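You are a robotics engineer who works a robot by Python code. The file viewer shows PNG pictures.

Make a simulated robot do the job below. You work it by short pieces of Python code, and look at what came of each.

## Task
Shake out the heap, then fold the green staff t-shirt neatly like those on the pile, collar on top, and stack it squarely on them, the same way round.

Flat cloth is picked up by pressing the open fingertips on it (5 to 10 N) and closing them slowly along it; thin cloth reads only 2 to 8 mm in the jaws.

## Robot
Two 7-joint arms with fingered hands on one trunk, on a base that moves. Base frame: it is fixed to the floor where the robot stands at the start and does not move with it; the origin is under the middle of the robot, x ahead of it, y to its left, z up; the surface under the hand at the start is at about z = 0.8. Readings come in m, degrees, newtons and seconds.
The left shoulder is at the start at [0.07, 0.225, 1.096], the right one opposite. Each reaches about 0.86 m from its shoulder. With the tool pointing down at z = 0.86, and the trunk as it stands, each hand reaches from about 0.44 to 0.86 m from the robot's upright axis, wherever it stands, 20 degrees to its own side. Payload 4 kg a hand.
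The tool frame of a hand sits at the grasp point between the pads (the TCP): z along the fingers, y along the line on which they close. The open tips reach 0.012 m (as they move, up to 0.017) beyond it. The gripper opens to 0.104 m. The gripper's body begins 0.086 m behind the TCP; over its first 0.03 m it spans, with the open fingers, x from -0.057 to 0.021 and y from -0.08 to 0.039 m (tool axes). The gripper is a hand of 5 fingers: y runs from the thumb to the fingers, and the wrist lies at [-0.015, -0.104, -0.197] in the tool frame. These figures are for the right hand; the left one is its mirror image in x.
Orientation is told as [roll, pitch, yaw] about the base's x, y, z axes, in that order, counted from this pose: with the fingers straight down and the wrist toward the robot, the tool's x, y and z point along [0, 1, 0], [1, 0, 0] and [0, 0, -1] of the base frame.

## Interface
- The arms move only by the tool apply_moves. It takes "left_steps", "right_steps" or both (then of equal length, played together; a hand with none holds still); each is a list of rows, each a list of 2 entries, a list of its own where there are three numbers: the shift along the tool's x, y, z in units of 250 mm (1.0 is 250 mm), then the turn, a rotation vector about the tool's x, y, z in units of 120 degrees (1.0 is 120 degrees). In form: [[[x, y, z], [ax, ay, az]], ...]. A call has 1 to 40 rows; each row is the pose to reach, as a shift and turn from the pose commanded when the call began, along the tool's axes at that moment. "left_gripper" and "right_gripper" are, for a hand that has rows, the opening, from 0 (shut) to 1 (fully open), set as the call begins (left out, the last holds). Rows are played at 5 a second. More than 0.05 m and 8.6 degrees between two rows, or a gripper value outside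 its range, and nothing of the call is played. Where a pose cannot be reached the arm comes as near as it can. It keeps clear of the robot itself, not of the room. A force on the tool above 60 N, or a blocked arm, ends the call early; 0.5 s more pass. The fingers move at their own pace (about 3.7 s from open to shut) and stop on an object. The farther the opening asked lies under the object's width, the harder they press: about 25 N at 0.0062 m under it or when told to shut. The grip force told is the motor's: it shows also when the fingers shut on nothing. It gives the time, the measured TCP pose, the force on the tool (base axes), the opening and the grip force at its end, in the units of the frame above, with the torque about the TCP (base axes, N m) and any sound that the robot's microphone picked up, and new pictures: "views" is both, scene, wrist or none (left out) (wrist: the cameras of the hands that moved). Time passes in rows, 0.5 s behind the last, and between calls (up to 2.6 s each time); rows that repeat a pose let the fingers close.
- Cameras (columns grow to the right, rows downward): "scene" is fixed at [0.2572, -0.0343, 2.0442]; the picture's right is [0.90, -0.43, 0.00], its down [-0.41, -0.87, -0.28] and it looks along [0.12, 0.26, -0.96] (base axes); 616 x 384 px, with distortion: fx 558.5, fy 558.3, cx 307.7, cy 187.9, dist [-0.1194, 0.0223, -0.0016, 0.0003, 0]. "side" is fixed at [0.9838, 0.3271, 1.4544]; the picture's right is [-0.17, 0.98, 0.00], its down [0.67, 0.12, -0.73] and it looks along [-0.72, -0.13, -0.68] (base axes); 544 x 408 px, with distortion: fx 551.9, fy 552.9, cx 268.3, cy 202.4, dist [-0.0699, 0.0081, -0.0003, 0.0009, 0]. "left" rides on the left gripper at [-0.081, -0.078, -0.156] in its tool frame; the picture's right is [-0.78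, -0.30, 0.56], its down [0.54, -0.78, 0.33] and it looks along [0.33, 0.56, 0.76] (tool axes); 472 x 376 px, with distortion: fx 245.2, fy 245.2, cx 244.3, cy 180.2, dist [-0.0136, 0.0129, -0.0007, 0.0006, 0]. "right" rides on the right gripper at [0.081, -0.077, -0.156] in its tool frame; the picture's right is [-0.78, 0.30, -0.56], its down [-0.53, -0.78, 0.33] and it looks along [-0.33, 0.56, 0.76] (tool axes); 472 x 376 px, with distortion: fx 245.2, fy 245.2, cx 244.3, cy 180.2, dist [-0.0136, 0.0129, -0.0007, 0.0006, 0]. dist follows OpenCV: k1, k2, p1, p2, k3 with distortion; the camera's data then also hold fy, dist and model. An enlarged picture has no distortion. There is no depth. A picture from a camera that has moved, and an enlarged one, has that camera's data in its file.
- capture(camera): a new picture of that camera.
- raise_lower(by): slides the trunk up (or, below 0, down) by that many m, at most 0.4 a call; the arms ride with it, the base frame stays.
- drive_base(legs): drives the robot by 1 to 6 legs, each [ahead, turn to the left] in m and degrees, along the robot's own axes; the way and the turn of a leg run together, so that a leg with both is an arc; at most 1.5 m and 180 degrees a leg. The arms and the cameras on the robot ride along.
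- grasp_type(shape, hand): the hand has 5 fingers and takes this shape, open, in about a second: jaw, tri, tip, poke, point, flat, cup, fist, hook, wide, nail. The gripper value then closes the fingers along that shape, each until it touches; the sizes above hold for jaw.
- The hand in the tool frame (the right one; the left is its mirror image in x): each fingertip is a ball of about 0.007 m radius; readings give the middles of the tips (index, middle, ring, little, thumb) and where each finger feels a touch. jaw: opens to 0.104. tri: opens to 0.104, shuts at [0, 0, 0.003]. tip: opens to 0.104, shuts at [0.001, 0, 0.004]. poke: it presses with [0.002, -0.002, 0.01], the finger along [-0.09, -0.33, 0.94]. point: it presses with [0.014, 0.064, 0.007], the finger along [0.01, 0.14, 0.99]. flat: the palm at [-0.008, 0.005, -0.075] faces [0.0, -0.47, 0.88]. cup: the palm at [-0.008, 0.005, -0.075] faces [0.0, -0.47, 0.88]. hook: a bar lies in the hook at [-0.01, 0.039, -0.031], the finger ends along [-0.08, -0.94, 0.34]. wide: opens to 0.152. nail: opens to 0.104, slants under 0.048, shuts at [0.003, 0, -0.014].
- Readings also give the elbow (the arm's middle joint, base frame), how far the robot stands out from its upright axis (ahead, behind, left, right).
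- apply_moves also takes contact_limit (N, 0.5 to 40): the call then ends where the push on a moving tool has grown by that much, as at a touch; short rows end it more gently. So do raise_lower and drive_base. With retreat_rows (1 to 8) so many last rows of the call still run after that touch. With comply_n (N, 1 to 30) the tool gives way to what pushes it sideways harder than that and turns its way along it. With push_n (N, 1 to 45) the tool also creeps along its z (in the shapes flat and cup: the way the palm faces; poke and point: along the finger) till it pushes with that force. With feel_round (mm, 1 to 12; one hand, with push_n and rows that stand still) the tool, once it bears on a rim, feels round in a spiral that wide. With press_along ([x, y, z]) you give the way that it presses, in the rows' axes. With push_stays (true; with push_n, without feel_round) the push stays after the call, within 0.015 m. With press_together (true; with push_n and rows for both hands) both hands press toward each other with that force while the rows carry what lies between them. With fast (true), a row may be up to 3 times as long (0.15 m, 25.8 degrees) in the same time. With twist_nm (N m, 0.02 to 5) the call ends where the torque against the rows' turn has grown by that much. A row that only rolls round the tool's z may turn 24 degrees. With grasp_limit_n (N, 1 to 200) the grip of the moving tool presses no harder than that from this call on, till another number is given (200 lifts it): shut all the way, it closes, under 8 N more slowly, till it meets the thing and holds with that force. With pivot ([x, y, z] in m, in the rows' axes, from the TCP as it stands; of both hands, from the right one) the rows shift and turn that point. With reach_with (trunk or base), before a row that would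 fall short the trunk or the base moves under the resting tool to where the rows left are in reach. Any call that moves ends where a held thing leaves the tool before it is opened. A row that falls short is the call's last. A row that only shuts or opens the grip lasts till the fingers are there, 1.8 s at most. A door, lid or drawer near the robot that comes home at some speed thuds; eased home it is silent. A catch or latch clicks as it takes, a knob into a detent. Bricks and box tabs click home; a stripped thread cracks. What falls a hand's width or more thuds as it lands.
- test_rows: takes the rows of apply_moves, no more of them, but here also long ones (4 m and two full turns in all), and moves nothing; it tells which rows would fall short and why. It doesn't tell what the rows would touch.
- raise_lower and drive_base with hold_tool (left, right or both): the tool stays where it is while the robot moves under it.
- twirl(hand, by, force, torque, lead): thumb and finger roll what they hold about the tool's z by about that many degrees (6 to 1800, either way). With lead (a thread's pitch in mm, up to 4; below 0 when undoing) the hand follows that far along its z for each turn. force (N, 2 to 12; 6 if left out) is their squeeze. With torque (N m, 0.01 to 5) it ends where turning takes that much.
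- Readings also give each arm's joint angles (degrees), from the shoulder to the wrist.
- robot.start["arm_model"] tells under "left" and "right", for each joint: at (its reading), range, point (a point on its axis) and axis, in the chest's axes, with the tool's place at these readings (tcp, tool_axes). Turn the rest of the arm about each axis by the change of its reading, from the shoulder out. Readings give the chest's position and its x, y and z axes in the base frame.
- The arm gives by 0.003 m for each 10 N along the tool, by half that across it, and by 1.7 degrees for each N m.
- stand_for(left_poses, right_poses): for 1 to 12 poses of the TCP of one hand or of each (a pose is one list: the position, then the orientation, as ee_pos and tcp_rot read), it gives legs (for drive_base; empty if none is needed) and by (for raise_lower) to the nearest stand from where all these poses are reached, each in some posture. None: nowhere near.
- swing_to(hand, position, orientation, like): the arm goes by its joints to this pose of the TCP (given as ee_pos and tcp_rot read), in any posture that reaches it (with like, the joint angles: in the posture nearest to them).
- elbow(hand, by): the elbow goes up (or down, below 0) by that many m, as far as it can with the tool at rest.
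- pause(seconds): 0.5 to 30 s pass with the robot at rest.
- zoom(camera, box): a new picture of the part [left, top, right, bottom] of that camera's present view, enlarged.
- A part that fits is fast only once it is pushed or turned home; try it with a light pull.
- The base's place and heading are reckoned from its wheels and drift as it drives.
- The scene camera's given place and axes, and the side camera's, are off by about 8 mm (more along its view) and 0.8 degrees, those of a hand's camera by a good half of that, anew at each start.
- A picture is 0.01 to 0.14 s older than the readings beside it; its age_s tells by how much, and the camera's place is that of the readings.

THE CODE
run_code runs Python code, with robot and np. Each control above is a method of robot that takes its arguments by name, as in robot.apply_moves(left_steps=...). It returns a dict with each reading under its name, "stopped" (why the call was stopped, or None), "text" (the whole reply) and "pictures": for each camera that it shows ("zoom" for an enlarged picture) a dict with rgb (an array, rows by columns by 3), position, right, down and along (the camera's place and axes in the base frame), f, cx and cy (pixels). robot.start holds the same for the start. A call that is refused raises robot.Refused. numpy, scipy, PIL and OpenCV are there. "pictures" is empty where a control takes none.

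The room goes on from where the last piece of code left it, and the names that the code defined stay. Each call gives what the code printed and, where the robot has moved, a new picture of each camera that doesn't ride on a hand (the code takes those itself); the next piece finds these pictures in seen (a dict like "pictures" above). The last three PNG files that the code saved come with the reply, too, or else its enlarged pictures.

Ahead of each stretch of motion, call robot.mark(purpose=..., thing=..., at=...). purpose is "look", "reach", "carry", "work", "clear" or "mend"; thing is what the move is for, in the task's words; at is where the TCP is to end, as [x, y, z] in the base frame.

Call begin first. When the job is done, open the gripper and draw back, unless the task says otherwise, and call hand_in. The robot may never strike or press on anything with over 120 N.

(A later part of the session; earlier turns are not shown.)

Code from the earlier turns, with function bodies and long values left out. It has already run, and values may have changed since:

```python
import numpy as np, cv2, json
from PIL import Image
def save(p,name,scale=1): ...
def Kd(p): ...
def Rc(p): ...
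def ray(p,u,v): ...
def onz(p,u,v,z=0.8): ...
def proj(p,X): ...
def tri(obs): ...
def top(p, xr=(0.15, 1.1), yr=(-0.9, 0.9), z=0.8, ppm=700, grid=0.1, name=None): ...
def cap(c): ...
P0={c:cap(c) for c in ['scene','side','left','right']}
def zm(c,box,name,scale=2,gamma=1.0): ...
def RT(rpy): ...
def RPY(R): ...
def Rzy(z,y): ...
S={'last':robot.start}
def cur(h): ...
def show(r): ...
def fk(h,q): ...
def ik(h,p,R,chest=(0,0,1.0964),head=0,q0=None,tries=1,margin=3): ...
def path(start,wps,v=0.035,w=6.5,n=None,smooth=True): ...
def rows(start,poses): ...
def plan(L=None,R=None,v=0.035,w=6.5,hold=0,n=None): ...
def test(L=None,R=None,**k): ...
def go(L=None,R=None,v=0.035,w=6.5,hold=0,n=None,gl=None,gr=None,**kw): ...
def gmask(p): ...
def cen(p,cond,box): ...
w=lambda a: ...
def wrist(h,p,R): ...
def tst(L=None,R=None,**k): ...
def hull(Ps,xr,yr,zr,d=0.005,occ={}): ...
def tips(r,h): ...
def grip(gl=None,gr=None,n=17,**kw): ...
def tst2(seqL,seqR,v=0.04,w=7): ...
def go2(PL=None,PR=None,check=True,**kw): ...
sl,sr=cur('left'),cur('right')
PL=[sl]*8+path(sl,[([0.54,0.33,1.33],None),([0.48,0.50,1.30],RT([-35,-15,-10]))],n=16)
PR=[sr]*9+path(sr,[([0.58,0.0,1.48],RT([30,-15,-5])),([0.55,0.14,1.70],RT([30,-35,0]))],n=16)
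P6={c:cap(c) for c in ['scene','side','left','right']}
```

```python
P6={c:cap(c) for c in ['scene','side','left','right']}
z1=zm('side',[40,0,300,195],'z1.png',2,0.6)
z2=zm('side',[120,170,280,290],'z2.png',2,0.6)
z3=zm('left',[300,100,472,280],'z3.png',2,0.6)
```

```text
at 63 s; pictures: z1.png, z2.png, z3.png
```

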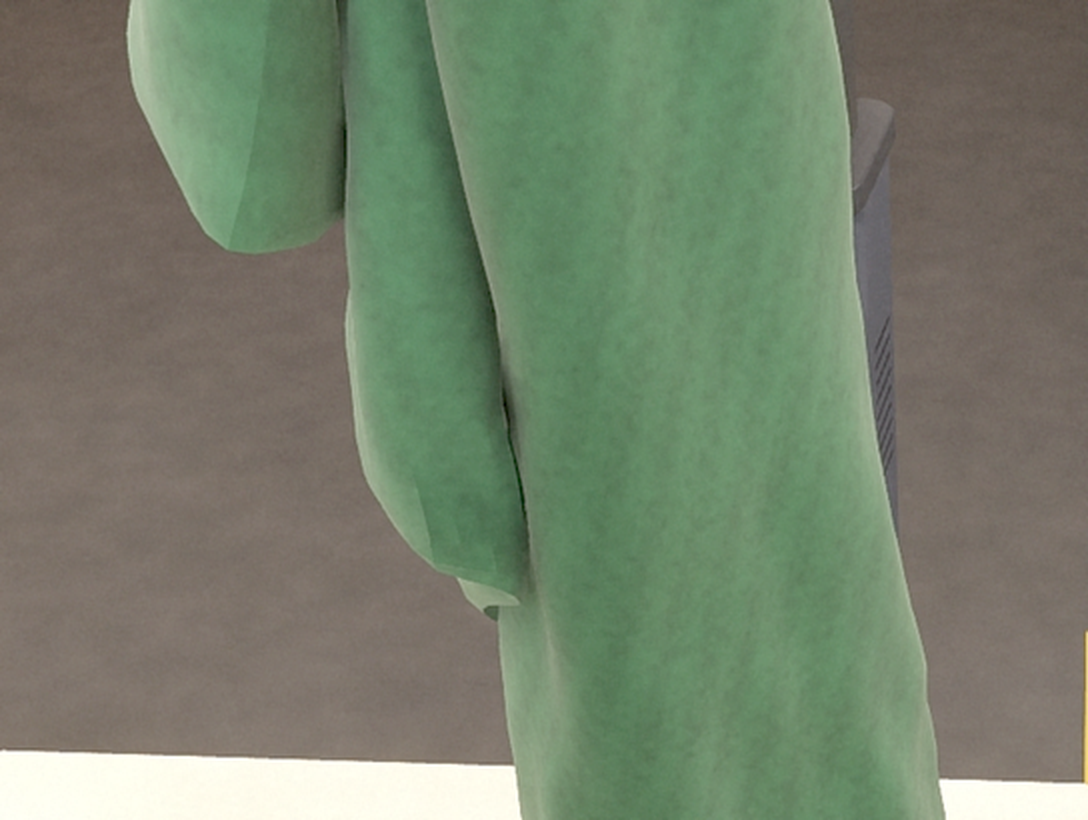

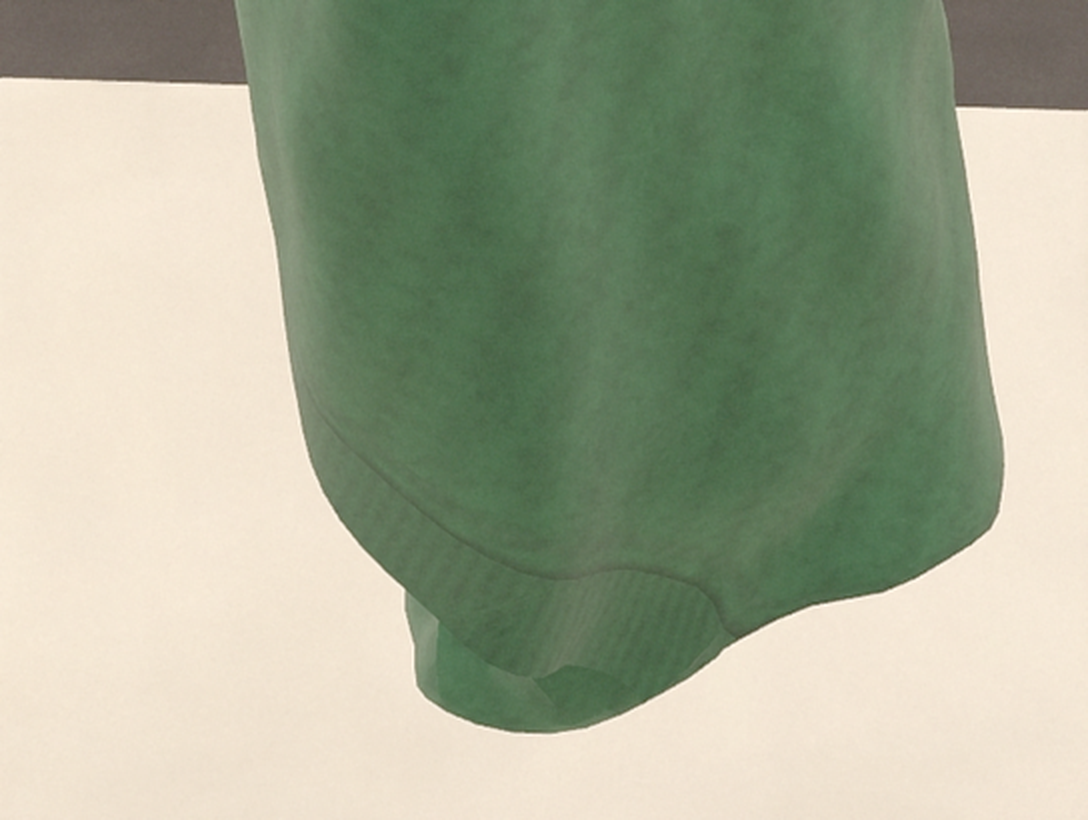

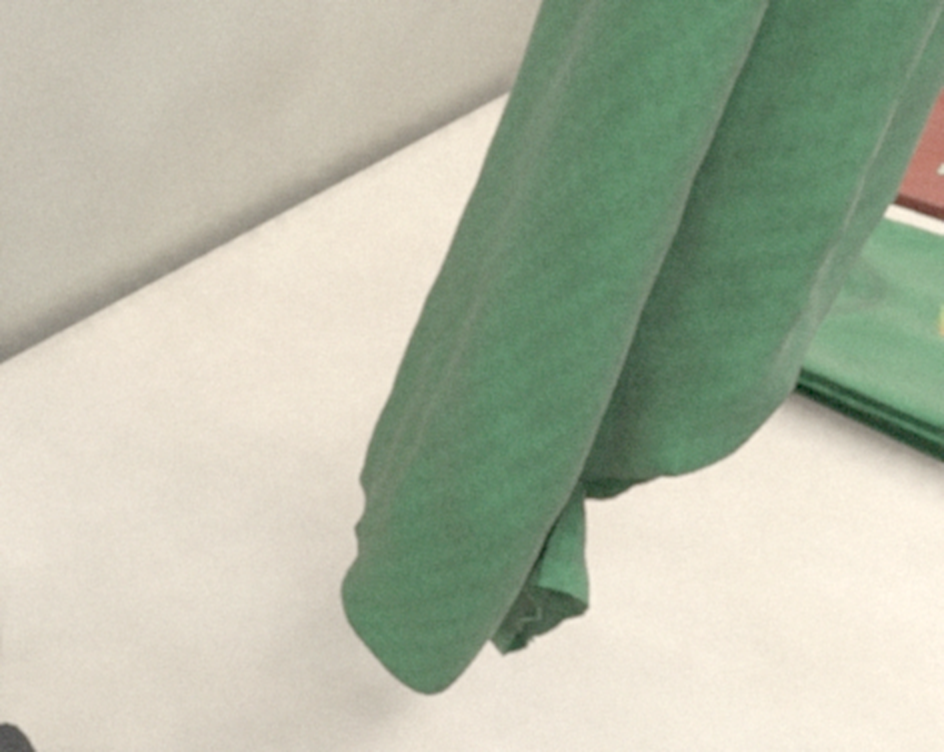

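```python
sd=P6['side'];lc=P6['left'];sc=P6['scene']
print('tip',tri([(sd,255,245),(lc,371,262)]))
print('collar',tri([(sd,183,272),(lc,398,245)]))
for nm,uv in [('lobe1',(95,58)),('lobe2',(145,145)),('collarR',(207,273))]:
    o,d=ray(sd,*uv); print(nm,[ (o+d*(x-o[0])/d[0]).round(3).tolist() for x in (0.45,0.5,0.55,0.6,0.65)])
HM={'left':np.array([(0,215),(40,222),(112,158),(175,128),(195,138),(245,157),(245,172),(215,190),(238,245),(275,270),(292,300),(285,318),(215,288),(165,258),(135,305),(105,335),(100,376),(0,376)]),
'right':np.array([(248,160),(315,128),(380,158),(455,226),(472,222),(472,376),(390,376),(390,335),(333,253),(270,287),(205,312),(203,295),(255,245),(275,188)])}
HMask={h:cv2.fillPoly(np.zeros((376,472),np.uint8),[HM[h].astype(np.int32)],1) for h in HM}
CT={}
for h in ['left','right']:
    p=P0[h]; t=np.array(robot.start[h+'_ee_pos']); R=RT(robot.start[h+'_tcp_rot'])
    CT[h]=(R.T@(p['position']-t),R.T@p['right'],R.T@p['down'],R.T@p['along'])
def vcam(h,p,R):
    c=dict(P0[h]); c['position']=np.array(p)+R@CT[h][0]; c['right']=R@CT[h][1]; c['down']=R@CT[h][2]; c['along']=R@CT[h][3]; return c
def vis(h,p,R,X):
    uv=np.round(proj(vcam(h,p,R),X)).astype(int); ok=(uv[:,0]>5)&(uv[:,0]<467)&(uv[:,1]>5)&(uv[:,1]<371)
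    o=ok.copy(); o[ok]=HMask[h][uv[ok,1],uv[ok,0]]==0; return o
X=np.array([[0.55+dx,0.14+dy,z] for z in np.arange(0.92,1.6,0.05) for dx,dy in [(0,0),(0.08,0.05),(-0.08,-0.05)]])
res=[]
for p in [(0.42,0.42,1.12),(0.42,0.42,1.2),(0.45,0.45,1.05)]:
  for rl in (-40,-60,-80):
    for pt in (0,-20,-40,-60):
      for yw in (-40,-20,0,20):
        R=RT([rl,pt,yw]); v=vis('left',p,R,X); res.append((v[:30].sum()*2+v[30:].sum(),p,(rl,pt,yw),R[:,2].round(2),R[:,1].round(2)))
res.sort(key=lambda a:-a[0])
for a in res[:25]: print(a)
```

```text
tip (array([0.52351399, 0.22178298, 0.95318503]), [np.float64(0.00877349006357516), np.float64(0.00877349006357518)])
collar (array([0.53887486, 0.12022767, 0.91251743]), [np.float64(0.021232302124834273), np.float64(0.021232302124834176)])
lobe1 [[0.45, 0.028, 1.147], [0.5, 0.056, 1.176], [0.55, 0.084, 1.205], [0.6, 0.112, 1.233], [0.65, 0.14, 1.262]]
lobe2 [[0.45, 0.071, 1.027], [0.5, 0.095, 1.067], [0.55, 0.119, 1.107], [0.6, 0.143, 1.147], [0.65, 0.167, 1.187]]
collarR [[0.45, 0.134, 0.785], [0.5, 0.153, 0.848], [0.55, 0.171, 0.911], [0.6, 0.189, 0.973], [0.65, 0.207, 1.036]]
(np.int64(71), (0.42, 0.42, 1.2), (-40, -60, -20), array([ 0.4 , -0.83, -0.38]), array([ 0.47, -0.17,  0.87]))
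(np.int64(70), (0.45, 0.45, 1.05), (-80, -60, 0), array([ 0.15, -0.98, -0.09]), array([0.5 , 0.  , 0.87]))
(np.int64(69), (0.42, 0.42, 1.12), (-60, -60, 0), array([ 0.43, -0.87, -0.25]), array([0.5 , 0.  , 0.87]))
(np.int64(68), (0.42, 0.42, 1.12), (-80, -60, 20), array([ 0.48, -0.87, -0.09]), array([0.47, 0.17, 0.87]))
(np.int64(66), (0.42, 0.42, 1.12), (-40, -60, -20), array([ 0.4 , -0.83, -0.38]), array([ 0.47, -0.17,  0.87]))
(np.int64(66), (0.42, 0.42, 1.12), (-60, -60, -20), array([ 0.11, -0.96, -0.25]), array([ 0.47, -0.17,  0.87]))
(np.int64(66), (0.42, 0.42, 1.12), (-80, -60, 0), array([ 0.15, -0.98, -0.09]), array([0.5 , 0.  , 0.87]))
(np.int64(66), (0.42, 0.42, 1.2), (-60, -60, 0), array([ 0.43, -0.87, -0.25]), array([0.5 , 0.  , 0.87]))
(np.int64(66), (0.45, 0.45, 1.05), (-60, -60, -20), array([ 0.11, -0.96, -0.25]), array([ 0.47, -0.17,  0.87]))
(np.int64(65), (0.45, 0.45, 1.05), (-80, -60, 20), array([ 0.48, -0.87, -0.09]), array([0.47, 0.17, 0.87]))
(np.int64(64), (0.42, 0.42, 1.12), (-40, -60, -40), array([ 0.1 , -0.92, -0.38]), array([ 0.38, -0.32,  0.87]))
(np.int64(64), (0.45, 0.45, 1.05), (-80, -40, 0), array([ 0.11, -0.98, -0.13]), array([ 0.77, -0.  ,  0.64]))
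(np.int64(63), (0.42, 0.42, 1.12), (-80, -40, 0), array([ 0.11, -0.98, -0.13]), array([ 0.77, -0.  ,  0.64]))
(np.int64(63), (0.45, 0.45, 1.05), (-40, -60, -40), array([ 0.1 , -0.92, -0.38]), array([ 0.38, -0.32,  0.87]))
(np.int64(63), (0.45, 0.45, 1.05), (-60, -60, 0), array([ 0.43, -0.87, -0.25]), array([0.5 , 0.  , 0.87]))
(np.int64(62), (0.42, 0.42, 1.12), (-60, -40, 0), array([ 0.32, -0.87, -0.38]), array([0.77, 0.  , 0.64]))
(np.int64(62), (0.42, 0.42, 1.2), (-40, -40, -20), array([ 0.24, -0.77, -0.59]), array([ 0.72, -0.26,  0.64]))
(np.int64(62), (0.42, 0.42, 1.2), (-40, -60, -40), array([ 0.1 , -0.92, -0.38]), array([ 0.38, -0.32,  0.87]))
(np.int64(62), (0.42, 0.42, 1.2), (-60, -40, 0), array([ 0.32, -0.87, -0.38]), array([0.77, 0.  , 0.64]))
(np.int64(62), (0.42, 0.42, 1.2), (-80, -40, 0), array([ 0.11, -0.98, -0.13]), array([ 0.77, -0.  ,  0.64]))
(np.int64(60), (0.42, 0.42, 1.12), (-80, -40, 20), array([ 0.44, -0.89, -0.13]), array([0.72, 0.26, 0.64]))
(np.int64(60), (0.42, 0.42, 1.2), (-60, -20, 0), array([ 0.17, -0.87, -0.47]), array([0.94, 0.  , 0.34]))
(np.int64(60), (0.42, 0.42, 1.2), (-60, -60, -20), array([ 0.11, -0.96, -0.25]), array([ 0.47, -0.17,  0.87]))
(np.int64(59), (0.45, 0.45, 1.05), (-40, -60, -20), array([ 0.4 , -0.83, -0.38]), array([ 0.47, -0.17,  0.87]))
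(np.int64(58), (0.42, 0.42, 1.2), (-80, -40, 20), array([ 0.44, -0.89, -0.13]), array([0.72, 0.26, 0.64]))
at 63 s; pictures: none, as the robot has not moved
```

```python
robot.mark(purpose='reach',thing='shoulder of the green t-shirt',at=[0.42,0.42,1.10])
r=go2(PL=path(cur('left'),[([0.42,0.42,1.10],RT([-60,-35,0]))],v=0.035,w=6))
P7={c:cap(c) for c in ['scene','side','left','right']}
save(P7['left'],'a.png',2)
z3=zm('left',[230,60,450,300],'z3.png',2,0.6)
```

```text
t 64.9 stopped: None
  left [0.4203, 0.4188, 1.0996] [-60.3, -34.9, 0.5] F [0.1, 0.1, 0.1] open 0.0968 grip 0.0 q [-13.8, 38.5, 24.1, 73.7, 135.8, -73.3, -56.0]
  right [0.5524, 0.1415, 1.6993] [30.0, -34.8, -0.2] F [-1.0, -1.1, -5.1] open 0.0 grip 24.9 q [116.5, 1.8, -57.4, 77.8, -132.2, 79.9, -105.0]
  base [-0.0001, -0.0002, -0.1] chest [0.0005, 0.0003, 1.4314]
at 66 s; pictures: scene, side, a.png, z3.png
```

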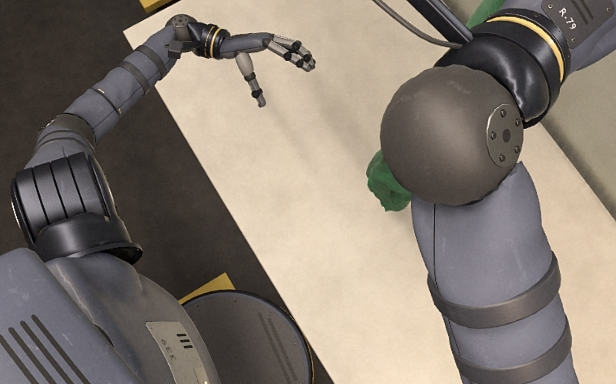

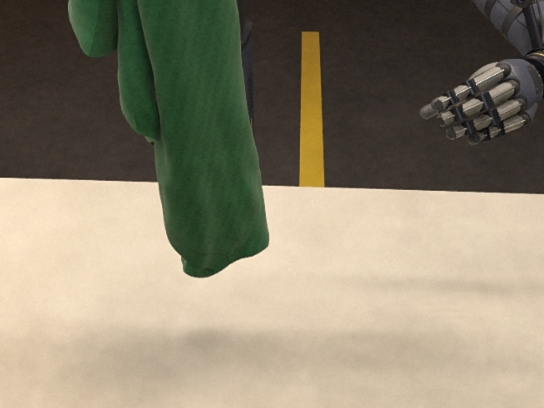

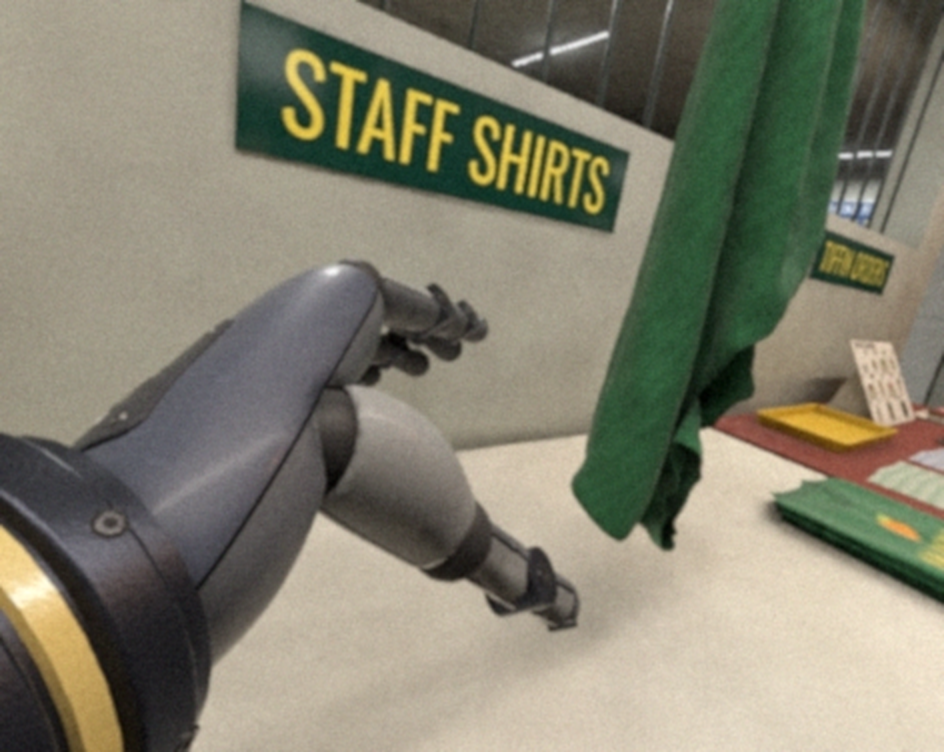

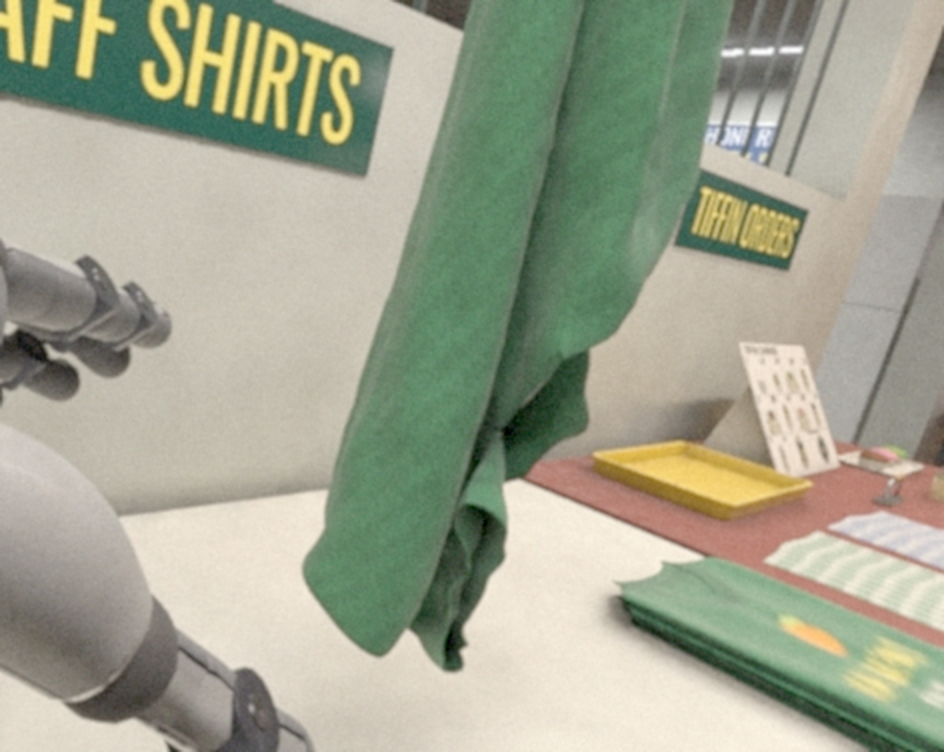

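```python
z1=zm('left',[300,0,472,200],'z1.png',2,0.55)
z2=zm('right',[140,190,320,376],'z2.png',2,0.6)
z3=zm('left',[275,160,400,285],'z3.png',2,0.55)
```

```text
at 68 s; pictures: z1.png, z2.png, z3.png
```

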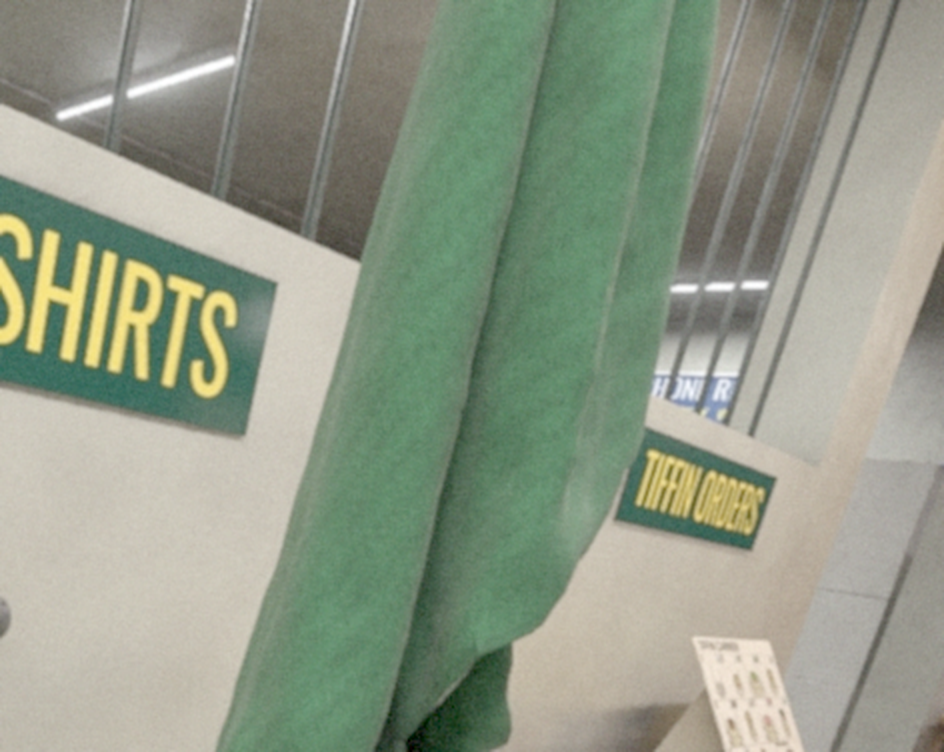

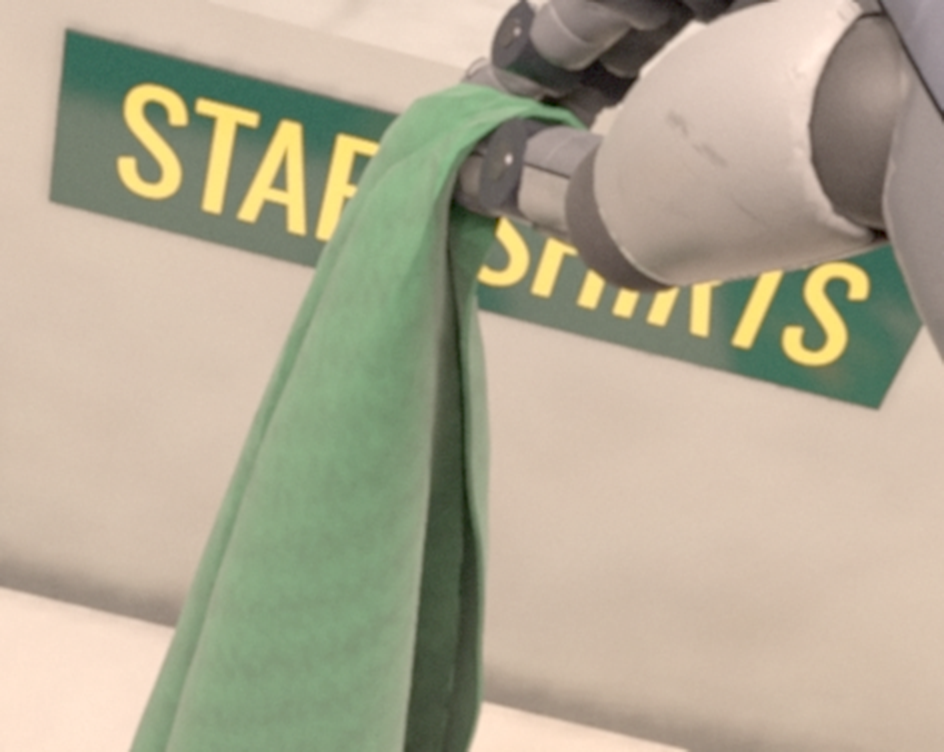

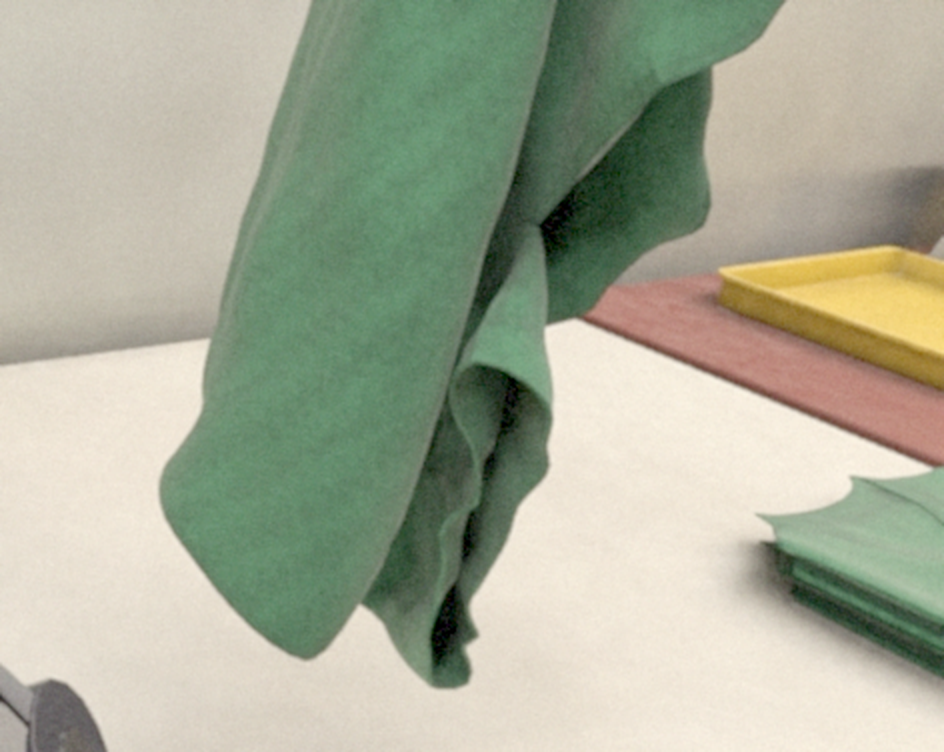

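```python
P7={c:cap(c) for c in ['side','left','scene']}
zs=zm('side',[150,190,290,295],'z1.png',2,0.6)
zl=zm('left',[270,185,380,285],'z3.png',2,0.55)
def epi(pa,uva,pb,name,zr=(0.88,1.15),scale=2,gamma=0.6):
    a=np.asarray(pb['rgb']).astype(float)/255; im=np.ascontiguousarray(cv2.resize((a**gamma*255).astype(np.uint8),None,fx=scale,fy=scale,interpolation=cv2.INTER_CUBIC))
    cols=[(255,0,0),(0,0,255),(255,160,0),(255,0,255),(0,0,0),(0,200,200)]
    for k,uv in enumerate(uva):
        o,d=ray(pa,*uv); ts=np.linspace(0.1,1.4,261); X=o+ts[:,None]*d; X=X[(X[:,2]>zr[0])&(X[:,2]<zr[1])]
        q=(proj(pb,X)+.5)*scale
        for i in range(len(q)-1):
            if abs(q[i]).max()<5000 and abs(q[i+1]).max()<5000: cv2.line(im,tuple(np.int32(q[i])),tuple(np.int32(q[i+1])),cols[k%6],1)
    Image.fromarray(im).save(name)
print({k:v for k,v in zl.items() if k!='rgb'})
```

```text
{'position': array([0.2729, 0.5124, 1.1778]), 'right': array([-0.4637, -0.872 ,  0.1569]), 'down': array([-0.2811, -0.0231, -0.9594]), 'along': array([ 0.8402, -0.489 , -0.2344]), 'f': 918.5, 'cx': -67.2, 'cy': -18.0, 'age_s': 0.042}
at 71 s; pictures: z1.png, z3.png
```

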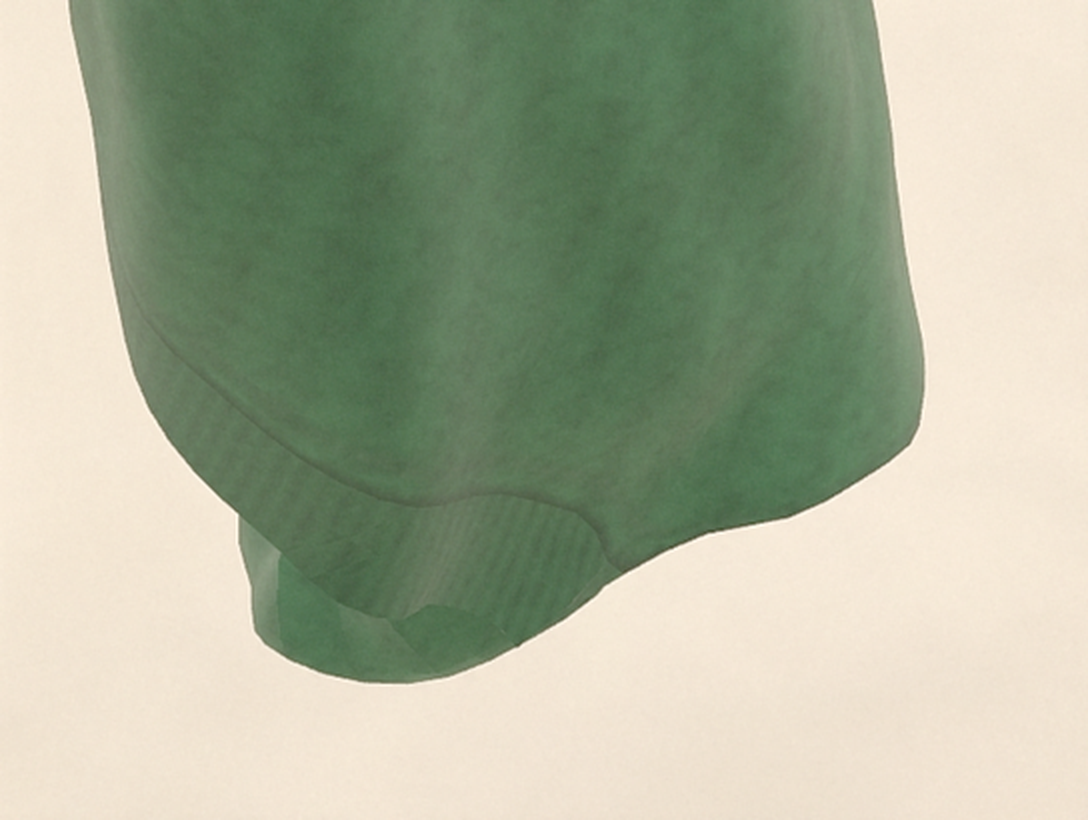

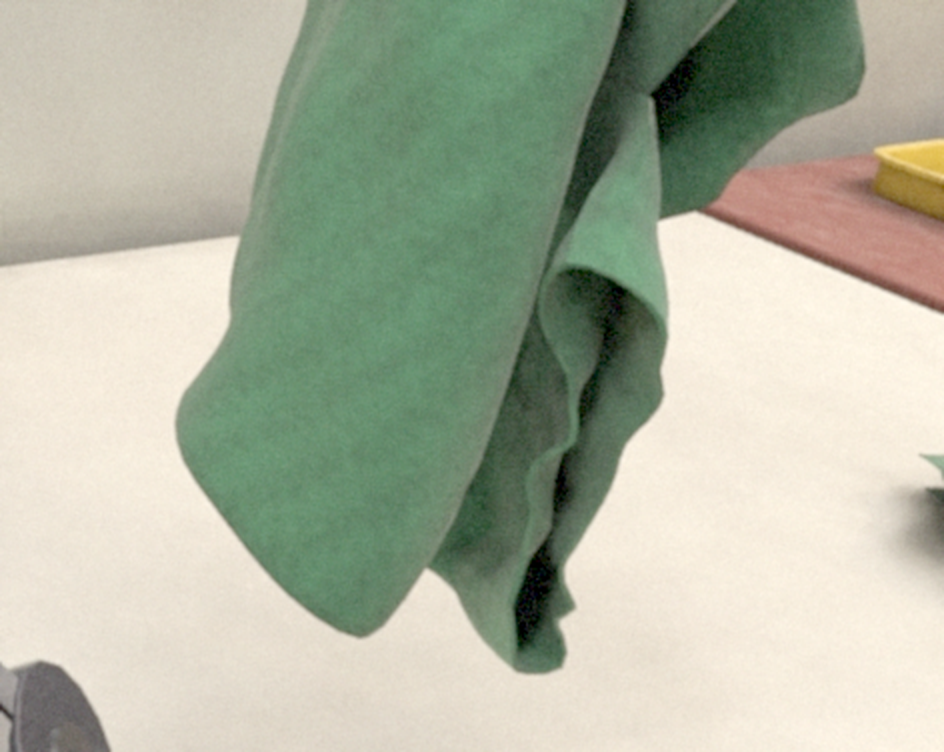

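```python
def h2(*a): return (a[0]/2-0.25,a[1]/2-0.25)
epi(zl,[h2(180,440),h2(360,635),h2(540,670),h2(428,570),h2(580,268)],zs,'e1.png')
for a,b in [((360,635),(912,445)),((180,440),(620,572)),((180,440),(700,535)),((180,440),(780,517))]:
    print(a,b,tri([(zl,*h2(*a)),(zs,*h2(*b))]))
H=hull([P7[c] for c in ['side','left']],(0.42,0.66),(0.08,0.30),(0.88,1.03))
for z in np.unique(H[:,2])[::2]:
    h=H[(abs(H[:,2]-z)<1e-4)&(H[:,1]>0.205)]
    if len(h): print(round(z,3),len(h),h[:,:2].min(0).round(3),h[:,:2].max(0).round(3),h[:,:2].mean(0).round(3))
# side-camera check against the left fingertips
def wt(h,r=None):
    r=r or S['last']; p=np.array(r[h+'_ee_pos']);R=RT(r[h+'_tcp_rot']); return p+tips(r,h)@R.T
def mark_pts(p,X,name,scale=2):
    im=np.ascontiguousarray(cv2.resize(np.asarray(p['rgb']).astype(np.uint8),None,fx=scale,fy=scale,interpolation=cv2.INTER_CUBIC))
    for q in (proj(p,X)+.5)*scale:
        if abs(q).max()<5000: cv2.drawMarker(im,tuple(np.int32(np.round(q))),(255,0,0),cv2.MARKER_CROSS,12,1)
    Image.fromarray(im).save(name)
za=robot.zoom(camera='side',box=[400,70,520,160])['pictures']['zoom']; mark_pts(za,wt('left'),'e2.png')
zb=robot.zoom(camera='scene',box=[220,20,340,115])['pictures']['zoom']; mark_pts(zb,wt('left'),'e3.png')
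```

```text
(360, 635) (912, 445) (array([0.52110007, 0.23406775, 0.95631555]), [np.float64(0.014327402628276548), np.float64(0.014327402628276696)])
(180, 440) (620, 572) (array([0.58503543, 0.21472481, 0.97226715]), [np.float64(0.004949112024075559), np.float64(0.004949112024075791)])
(180, 440) (700, 535) (array([0.57778138, 0.2238926 , 0.9765145 ]), [np.float64(0.0028313712240142595), np.float64(0.0028313712240144073)])
(180, 440) (780, 517) (array([0.57219123, 0.23269096, 0.97945121]), [np.float64(0.0003076342705861718), np.float64(0.0003076342705861012)])
0.95 15 [0.535 0.205] [0.565 0.215] [0.547 0.209]
0.96 48 [0.52  0.205] [0.575 0.225] [0.544 0.214]
0.97 97 [0.49  0.205] [0.59 0.24] [0.54 0.22]
0.98 147 [0.48  0.205] [0.6   0.245] [0.537 0.221]
0.99 171 [0.47  0.205] [0.6  0.25] [0.535 0.222]
1.0 162 [0.475 0.205] [0.595 0.25 ] [0.534 0.222]
1.01 157 [0.475 0.205] [0.595 0.25 ] [0.533 0.221]
1.02 156 [0.47  0.205] [0.595 0.245] [0.532 0.22 ]
1.03 152 [0.47  0.205] [0.595 0.245] [0.532 0.22 ]
at 74 s; pictures: e1.png, e2.png, e3.png
```

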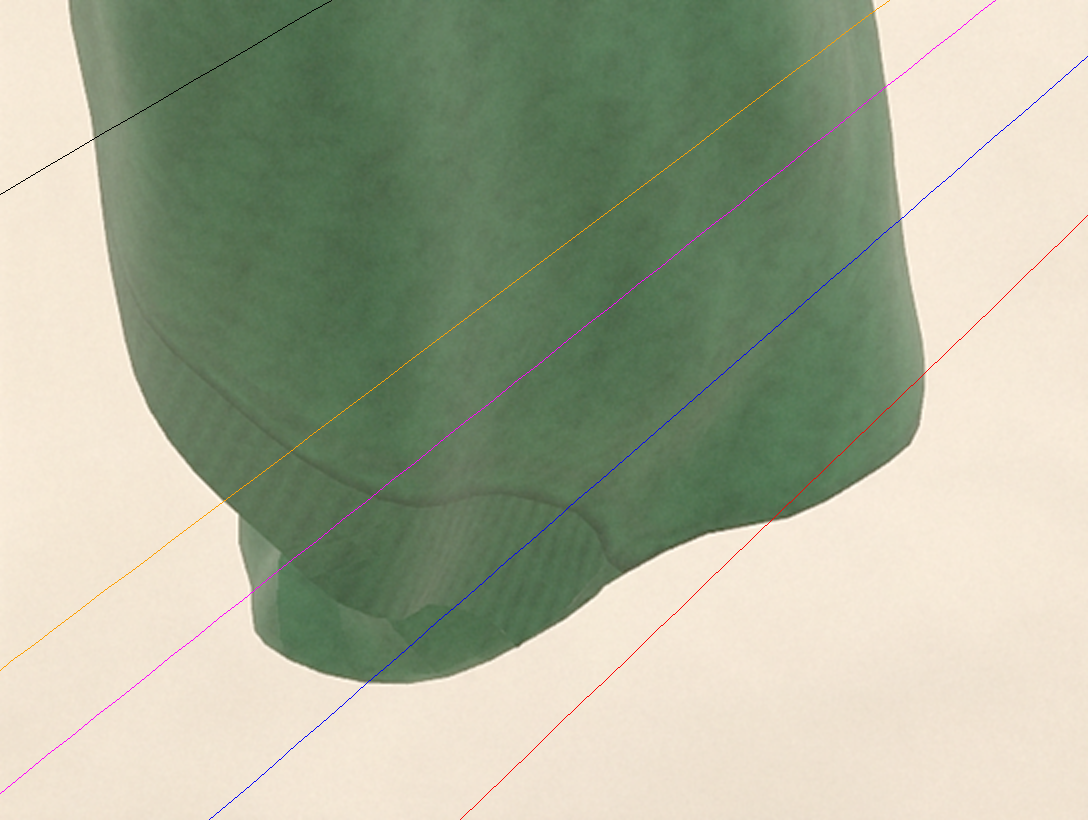

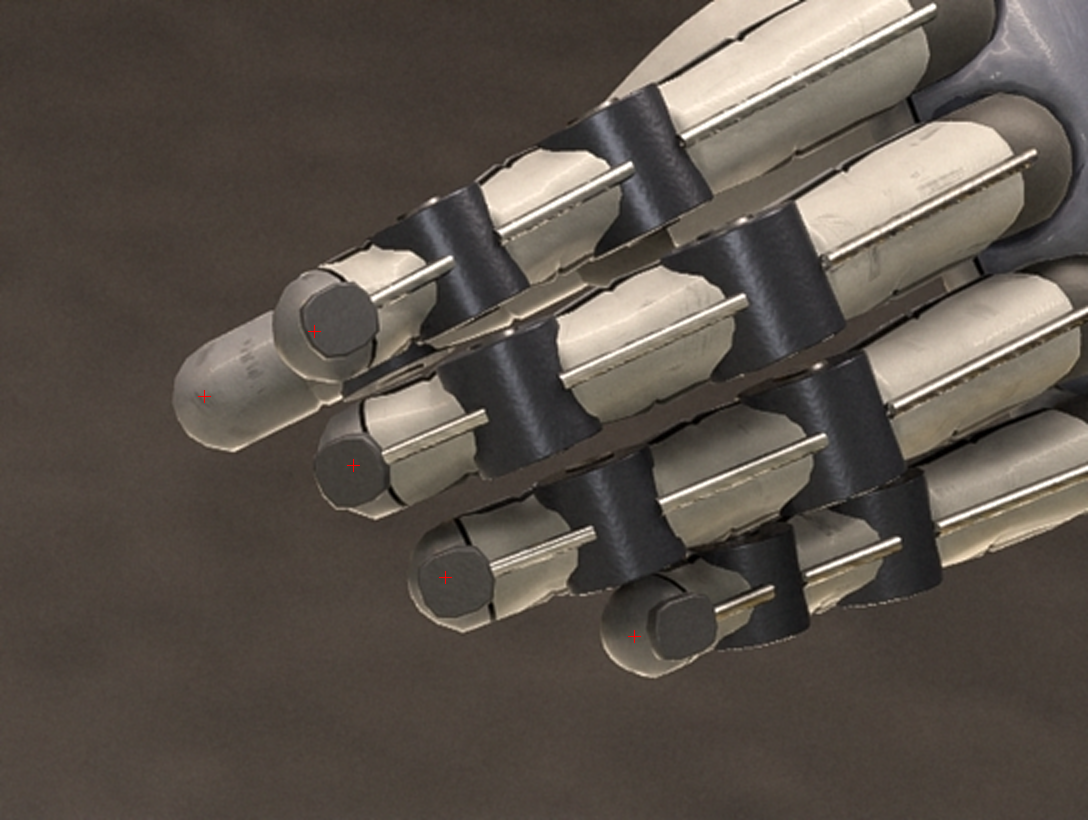

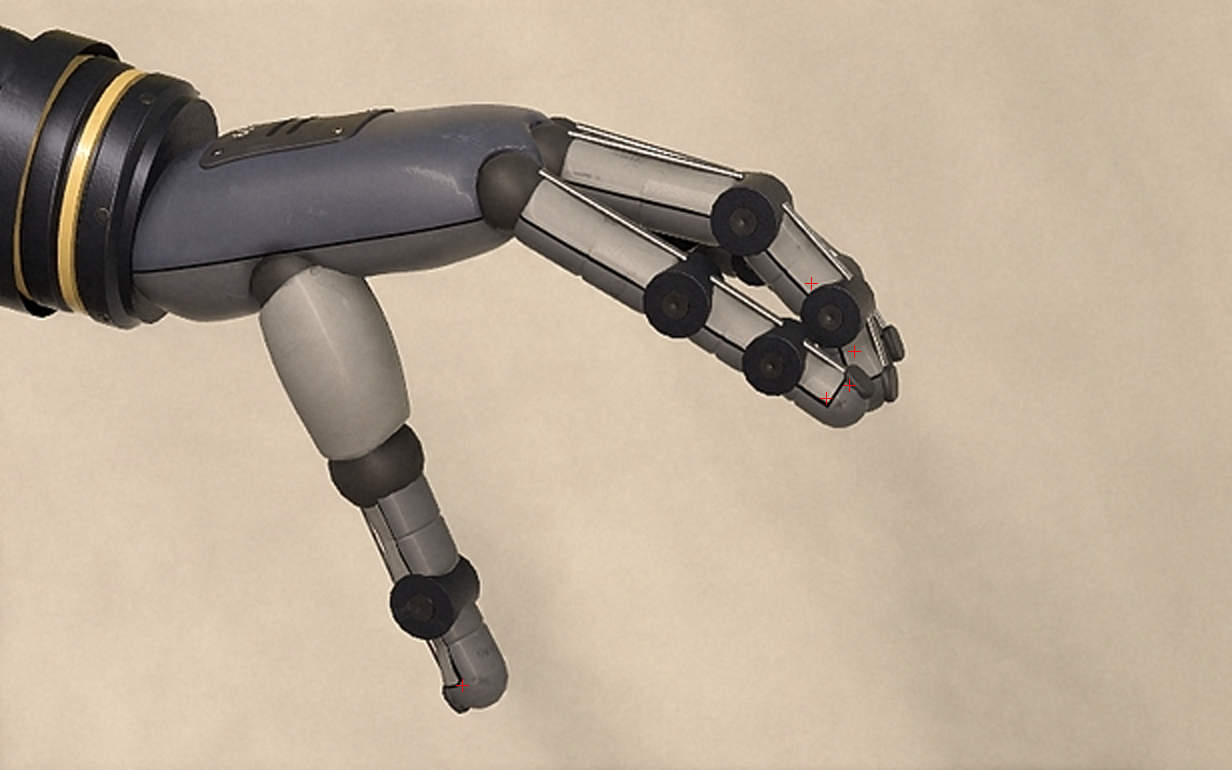

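```python
zlA=zl
Rg=Rzy((0.55,-0.8,-0.2),(0.82,0.57,0))
robot.mark(purpose='reach',thing='shoulder of the green t-shirt',at=[0.49,0.29,0.985])
r=go2(PL=path(cur('left'),[([0.49,0.29,0.985],Rg)],v=0.03,w=6))
P8={c:cap(c) for c in ['side','left','scene']}
save(P8['left'],'a.png',2)
zl=zm('left',[230,60,440,260],'z3.png',2,0.55)
zs=zm('side',[150,170,330,305],'z1.png',2,0.6)
```

```text
t 75.6 stopped: None
  left [0.489, 0.2898, 0.9845] [-78.2, -0.1, 34.2] F [0.5, 1.6, -1.3] open 0.0968 grip 0.1 q [-15.0, 20.0, 6.9, 83.3, 127.9, -28.2, -29.6]
  right [0.5524, 0.1408, 1.6996] [30.1, -34.8, -0.2] F [-0.7, -1.4, -4.6] open 0.0 grip 24.9 q [116.5, 1.8, -57.4, 77.7, -132.2, 79.9, -105.0]
  base [-0.0001, -0.0002, -0.1] chest [0.0006, -0.0004, 1.4311]
at 77 s; pictures: scene, side, a.png, z3.png, z1.png
```

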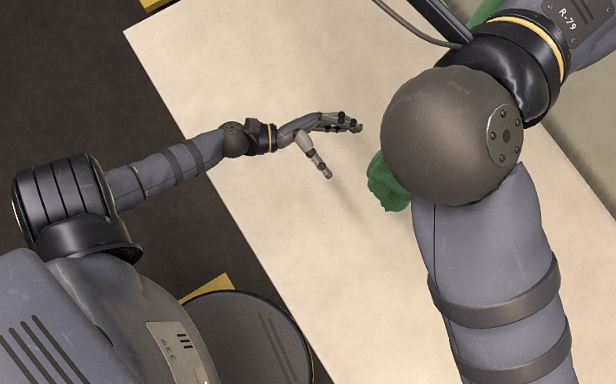

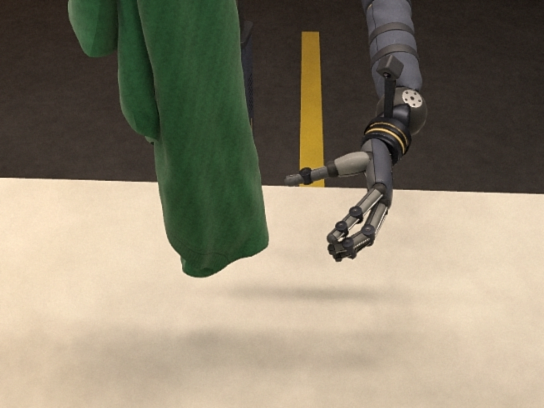

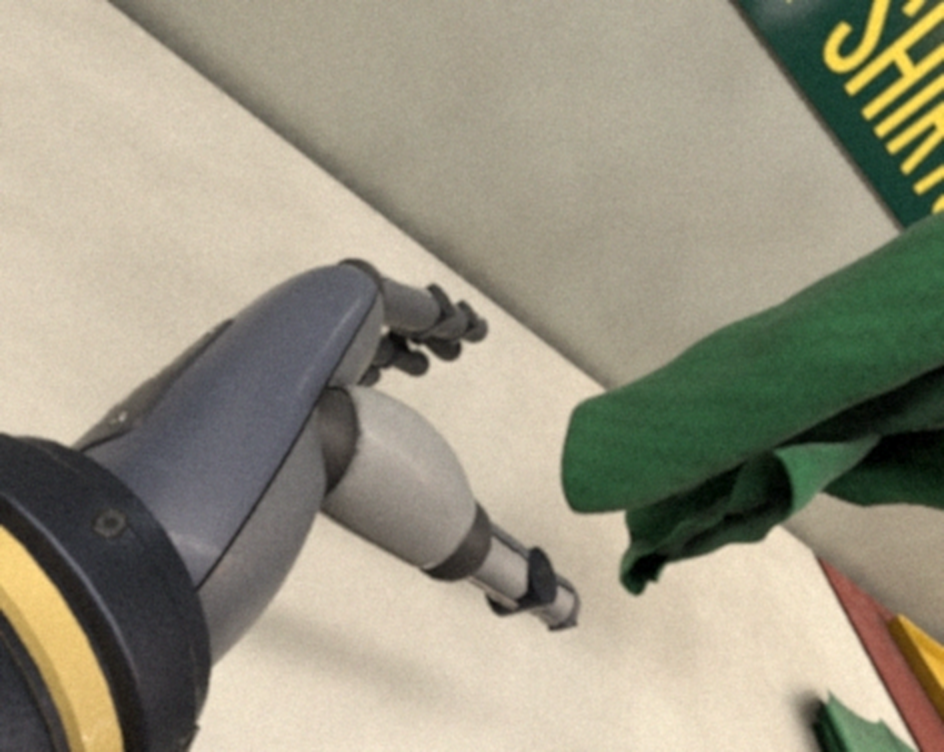

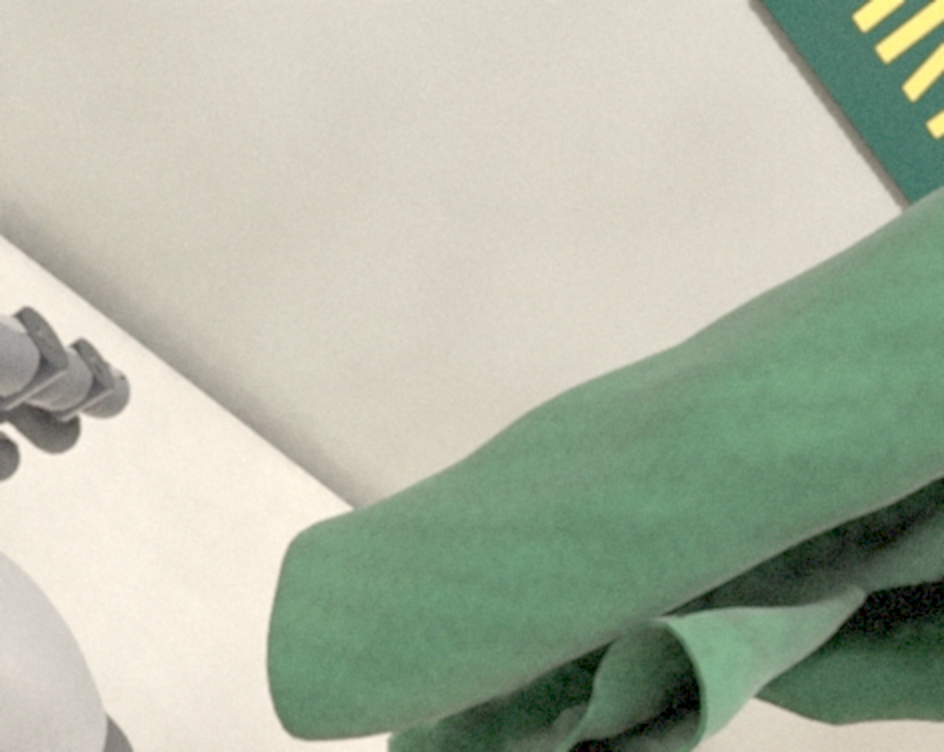

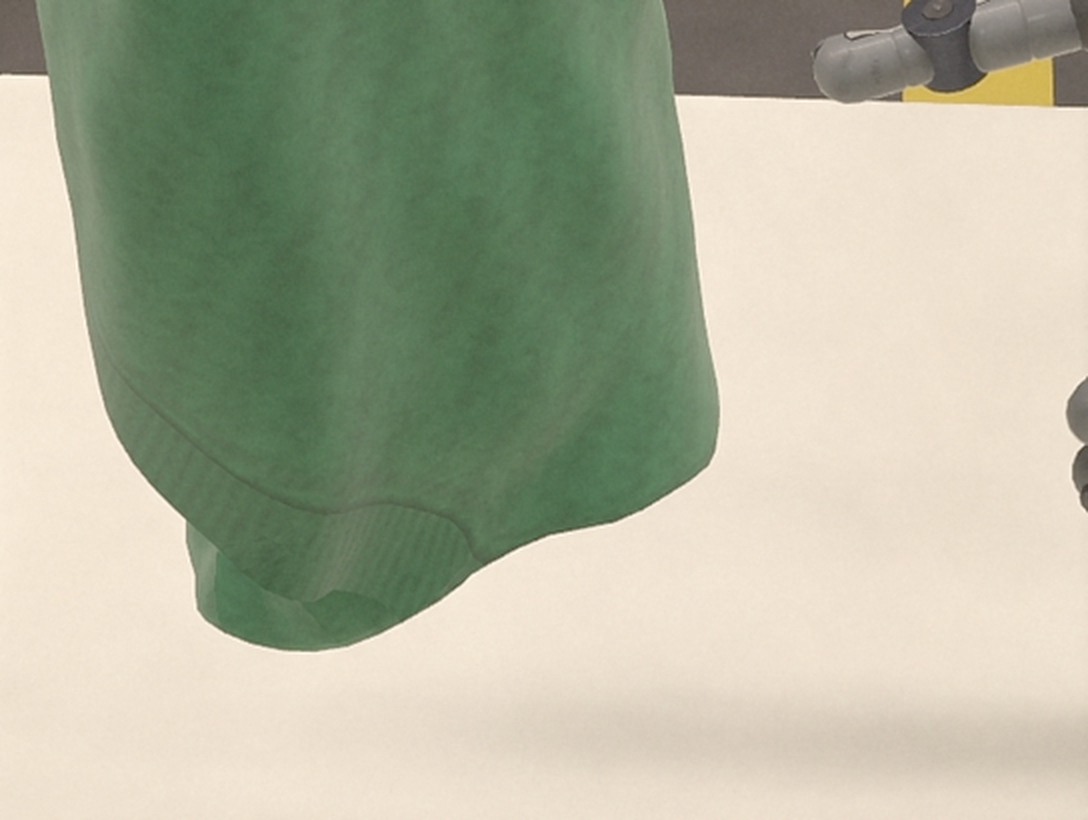

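```python
l8=P8['left']
for nm,a,b in [('corner',(180,430),(575,405)),('tip',(360,635),(575,508)),('sleeve low',(540,670),(632,592)),('sleeve top',(580,268),(780,448)),('armpit',(652,97),(878,437)),('join',(428,570),(626,512))]:
    print(nm,tri([(zlA,*h2(*a)),(l8,*h2(*b))]))
H=hull([P7['left'],P8['left'],P7['side']],(0.42,0.66),(0.08,0.30),(0.88,1.03),d=0.004)
import matplotlib; matplotlib.use('Agg'); import matplotlib.pyplot as plt
fig,ax=plt.subplots(2,3,figsize=(13,9))
for a,z in zip(ax.ravel(),[0.94,0.952,0.964,0.976,0.988,1.0]):
    h=H[abs(H[:,2]-z)<1e-3]; a.scatter(-h[:,1],h[:,0],s=20); a.set_title(str(z)); a.set_xlim(-0.3,-0.08); a.set_ylim(0.44,0.66); a.grid()
fig.savefig('h.png',dpi=70)
```

```text
corner (array([0.55297171, 0.25098806, 0.99321046]), [np.float64(0.0014331455673351802), np.float64(0.0014331455673353018)])
tip (array([0.5061924 , 0.23441735, 0.97368908]), [np.float64(0.0018471121147589874), np.float64(0.0018471121147589512)])
sleeve low (array([0.51171765, 0.16587155, 0.94842173]), [np.float64(0.0017259370113607204), np.float64(0.0017259370113607588)])
sleeve top (array([0.47938464, 0.23356834, 1.06552022]), [np.float64(0.0010253001733549828), np.float64(0.0010253001733549058)])
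armpit (array([0.51177837, 0.18323611, 1.08614606]), [np.float64(0.0020492731997817128), np.float64(0.002049273199781657)])
join (array([0.50389645, 0.22109774, 0.9895544 ]), [np.float64(0.0031309145277685527), np.float64(0.0031309145277682968)])
Traceback (most recent call last):
  File "code34", line 6, in <module>
    import matplotlib; matplotlib.use('Agg'); import matplotlib.pyplot as plt
    ^^^^^^^^^^^^^^^^^
ModuleNotFoundError: No module named 'matplotlib'
at 77 s; pictures: none, as the robot has not moved
```

```python
Rg=Rzy((0.92,-0.36,-0.12),(0.36,0.93,0))
tgt=np.array([0.521,0.234,0.993])
robot.mark(purpose='reach',thing='shoulder of the green t-shirt',at=tgt.tolist())
PL=path(cur('left'),[(tgt-0.05*Rg[:,2],Rg)],n=8); PL+=path(PL[-1],[(tgt,Rg)],n=4)
r=go2(PL=PL,gl=0.47)
P9={c:cap(c) for c in ['side','left','scene']}
save(P9['left'],'a.png',2)
zl=zm('left',[170,140,340,300],'z3.png',2,0.55)
zs=zm('side',[150,150,350,300],'z1.png',2,0.6)
```

```text
NOT MOVED: left hand would fall short: row 7, 8, 9, 10, 11, 12 (row 7: the arm would meet the robot's body; short by 0.004 m and 4.0 degrees; another posture of the arm reaches the last pose; with reach_with the robot looks for a place from which the rows are in reach)
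left fingertips at the last pose, as now bent (base frame): [[0.546, 0.286, 0.999], [0.545, 0.288, 0.982], [0.539, 0.29, 0.965], [0.519, 0.293, 0.953], [0.5, 0.178, 0.993]]
at 78 s; pictures: scene, side, a.png, z3.png, z1.png
```

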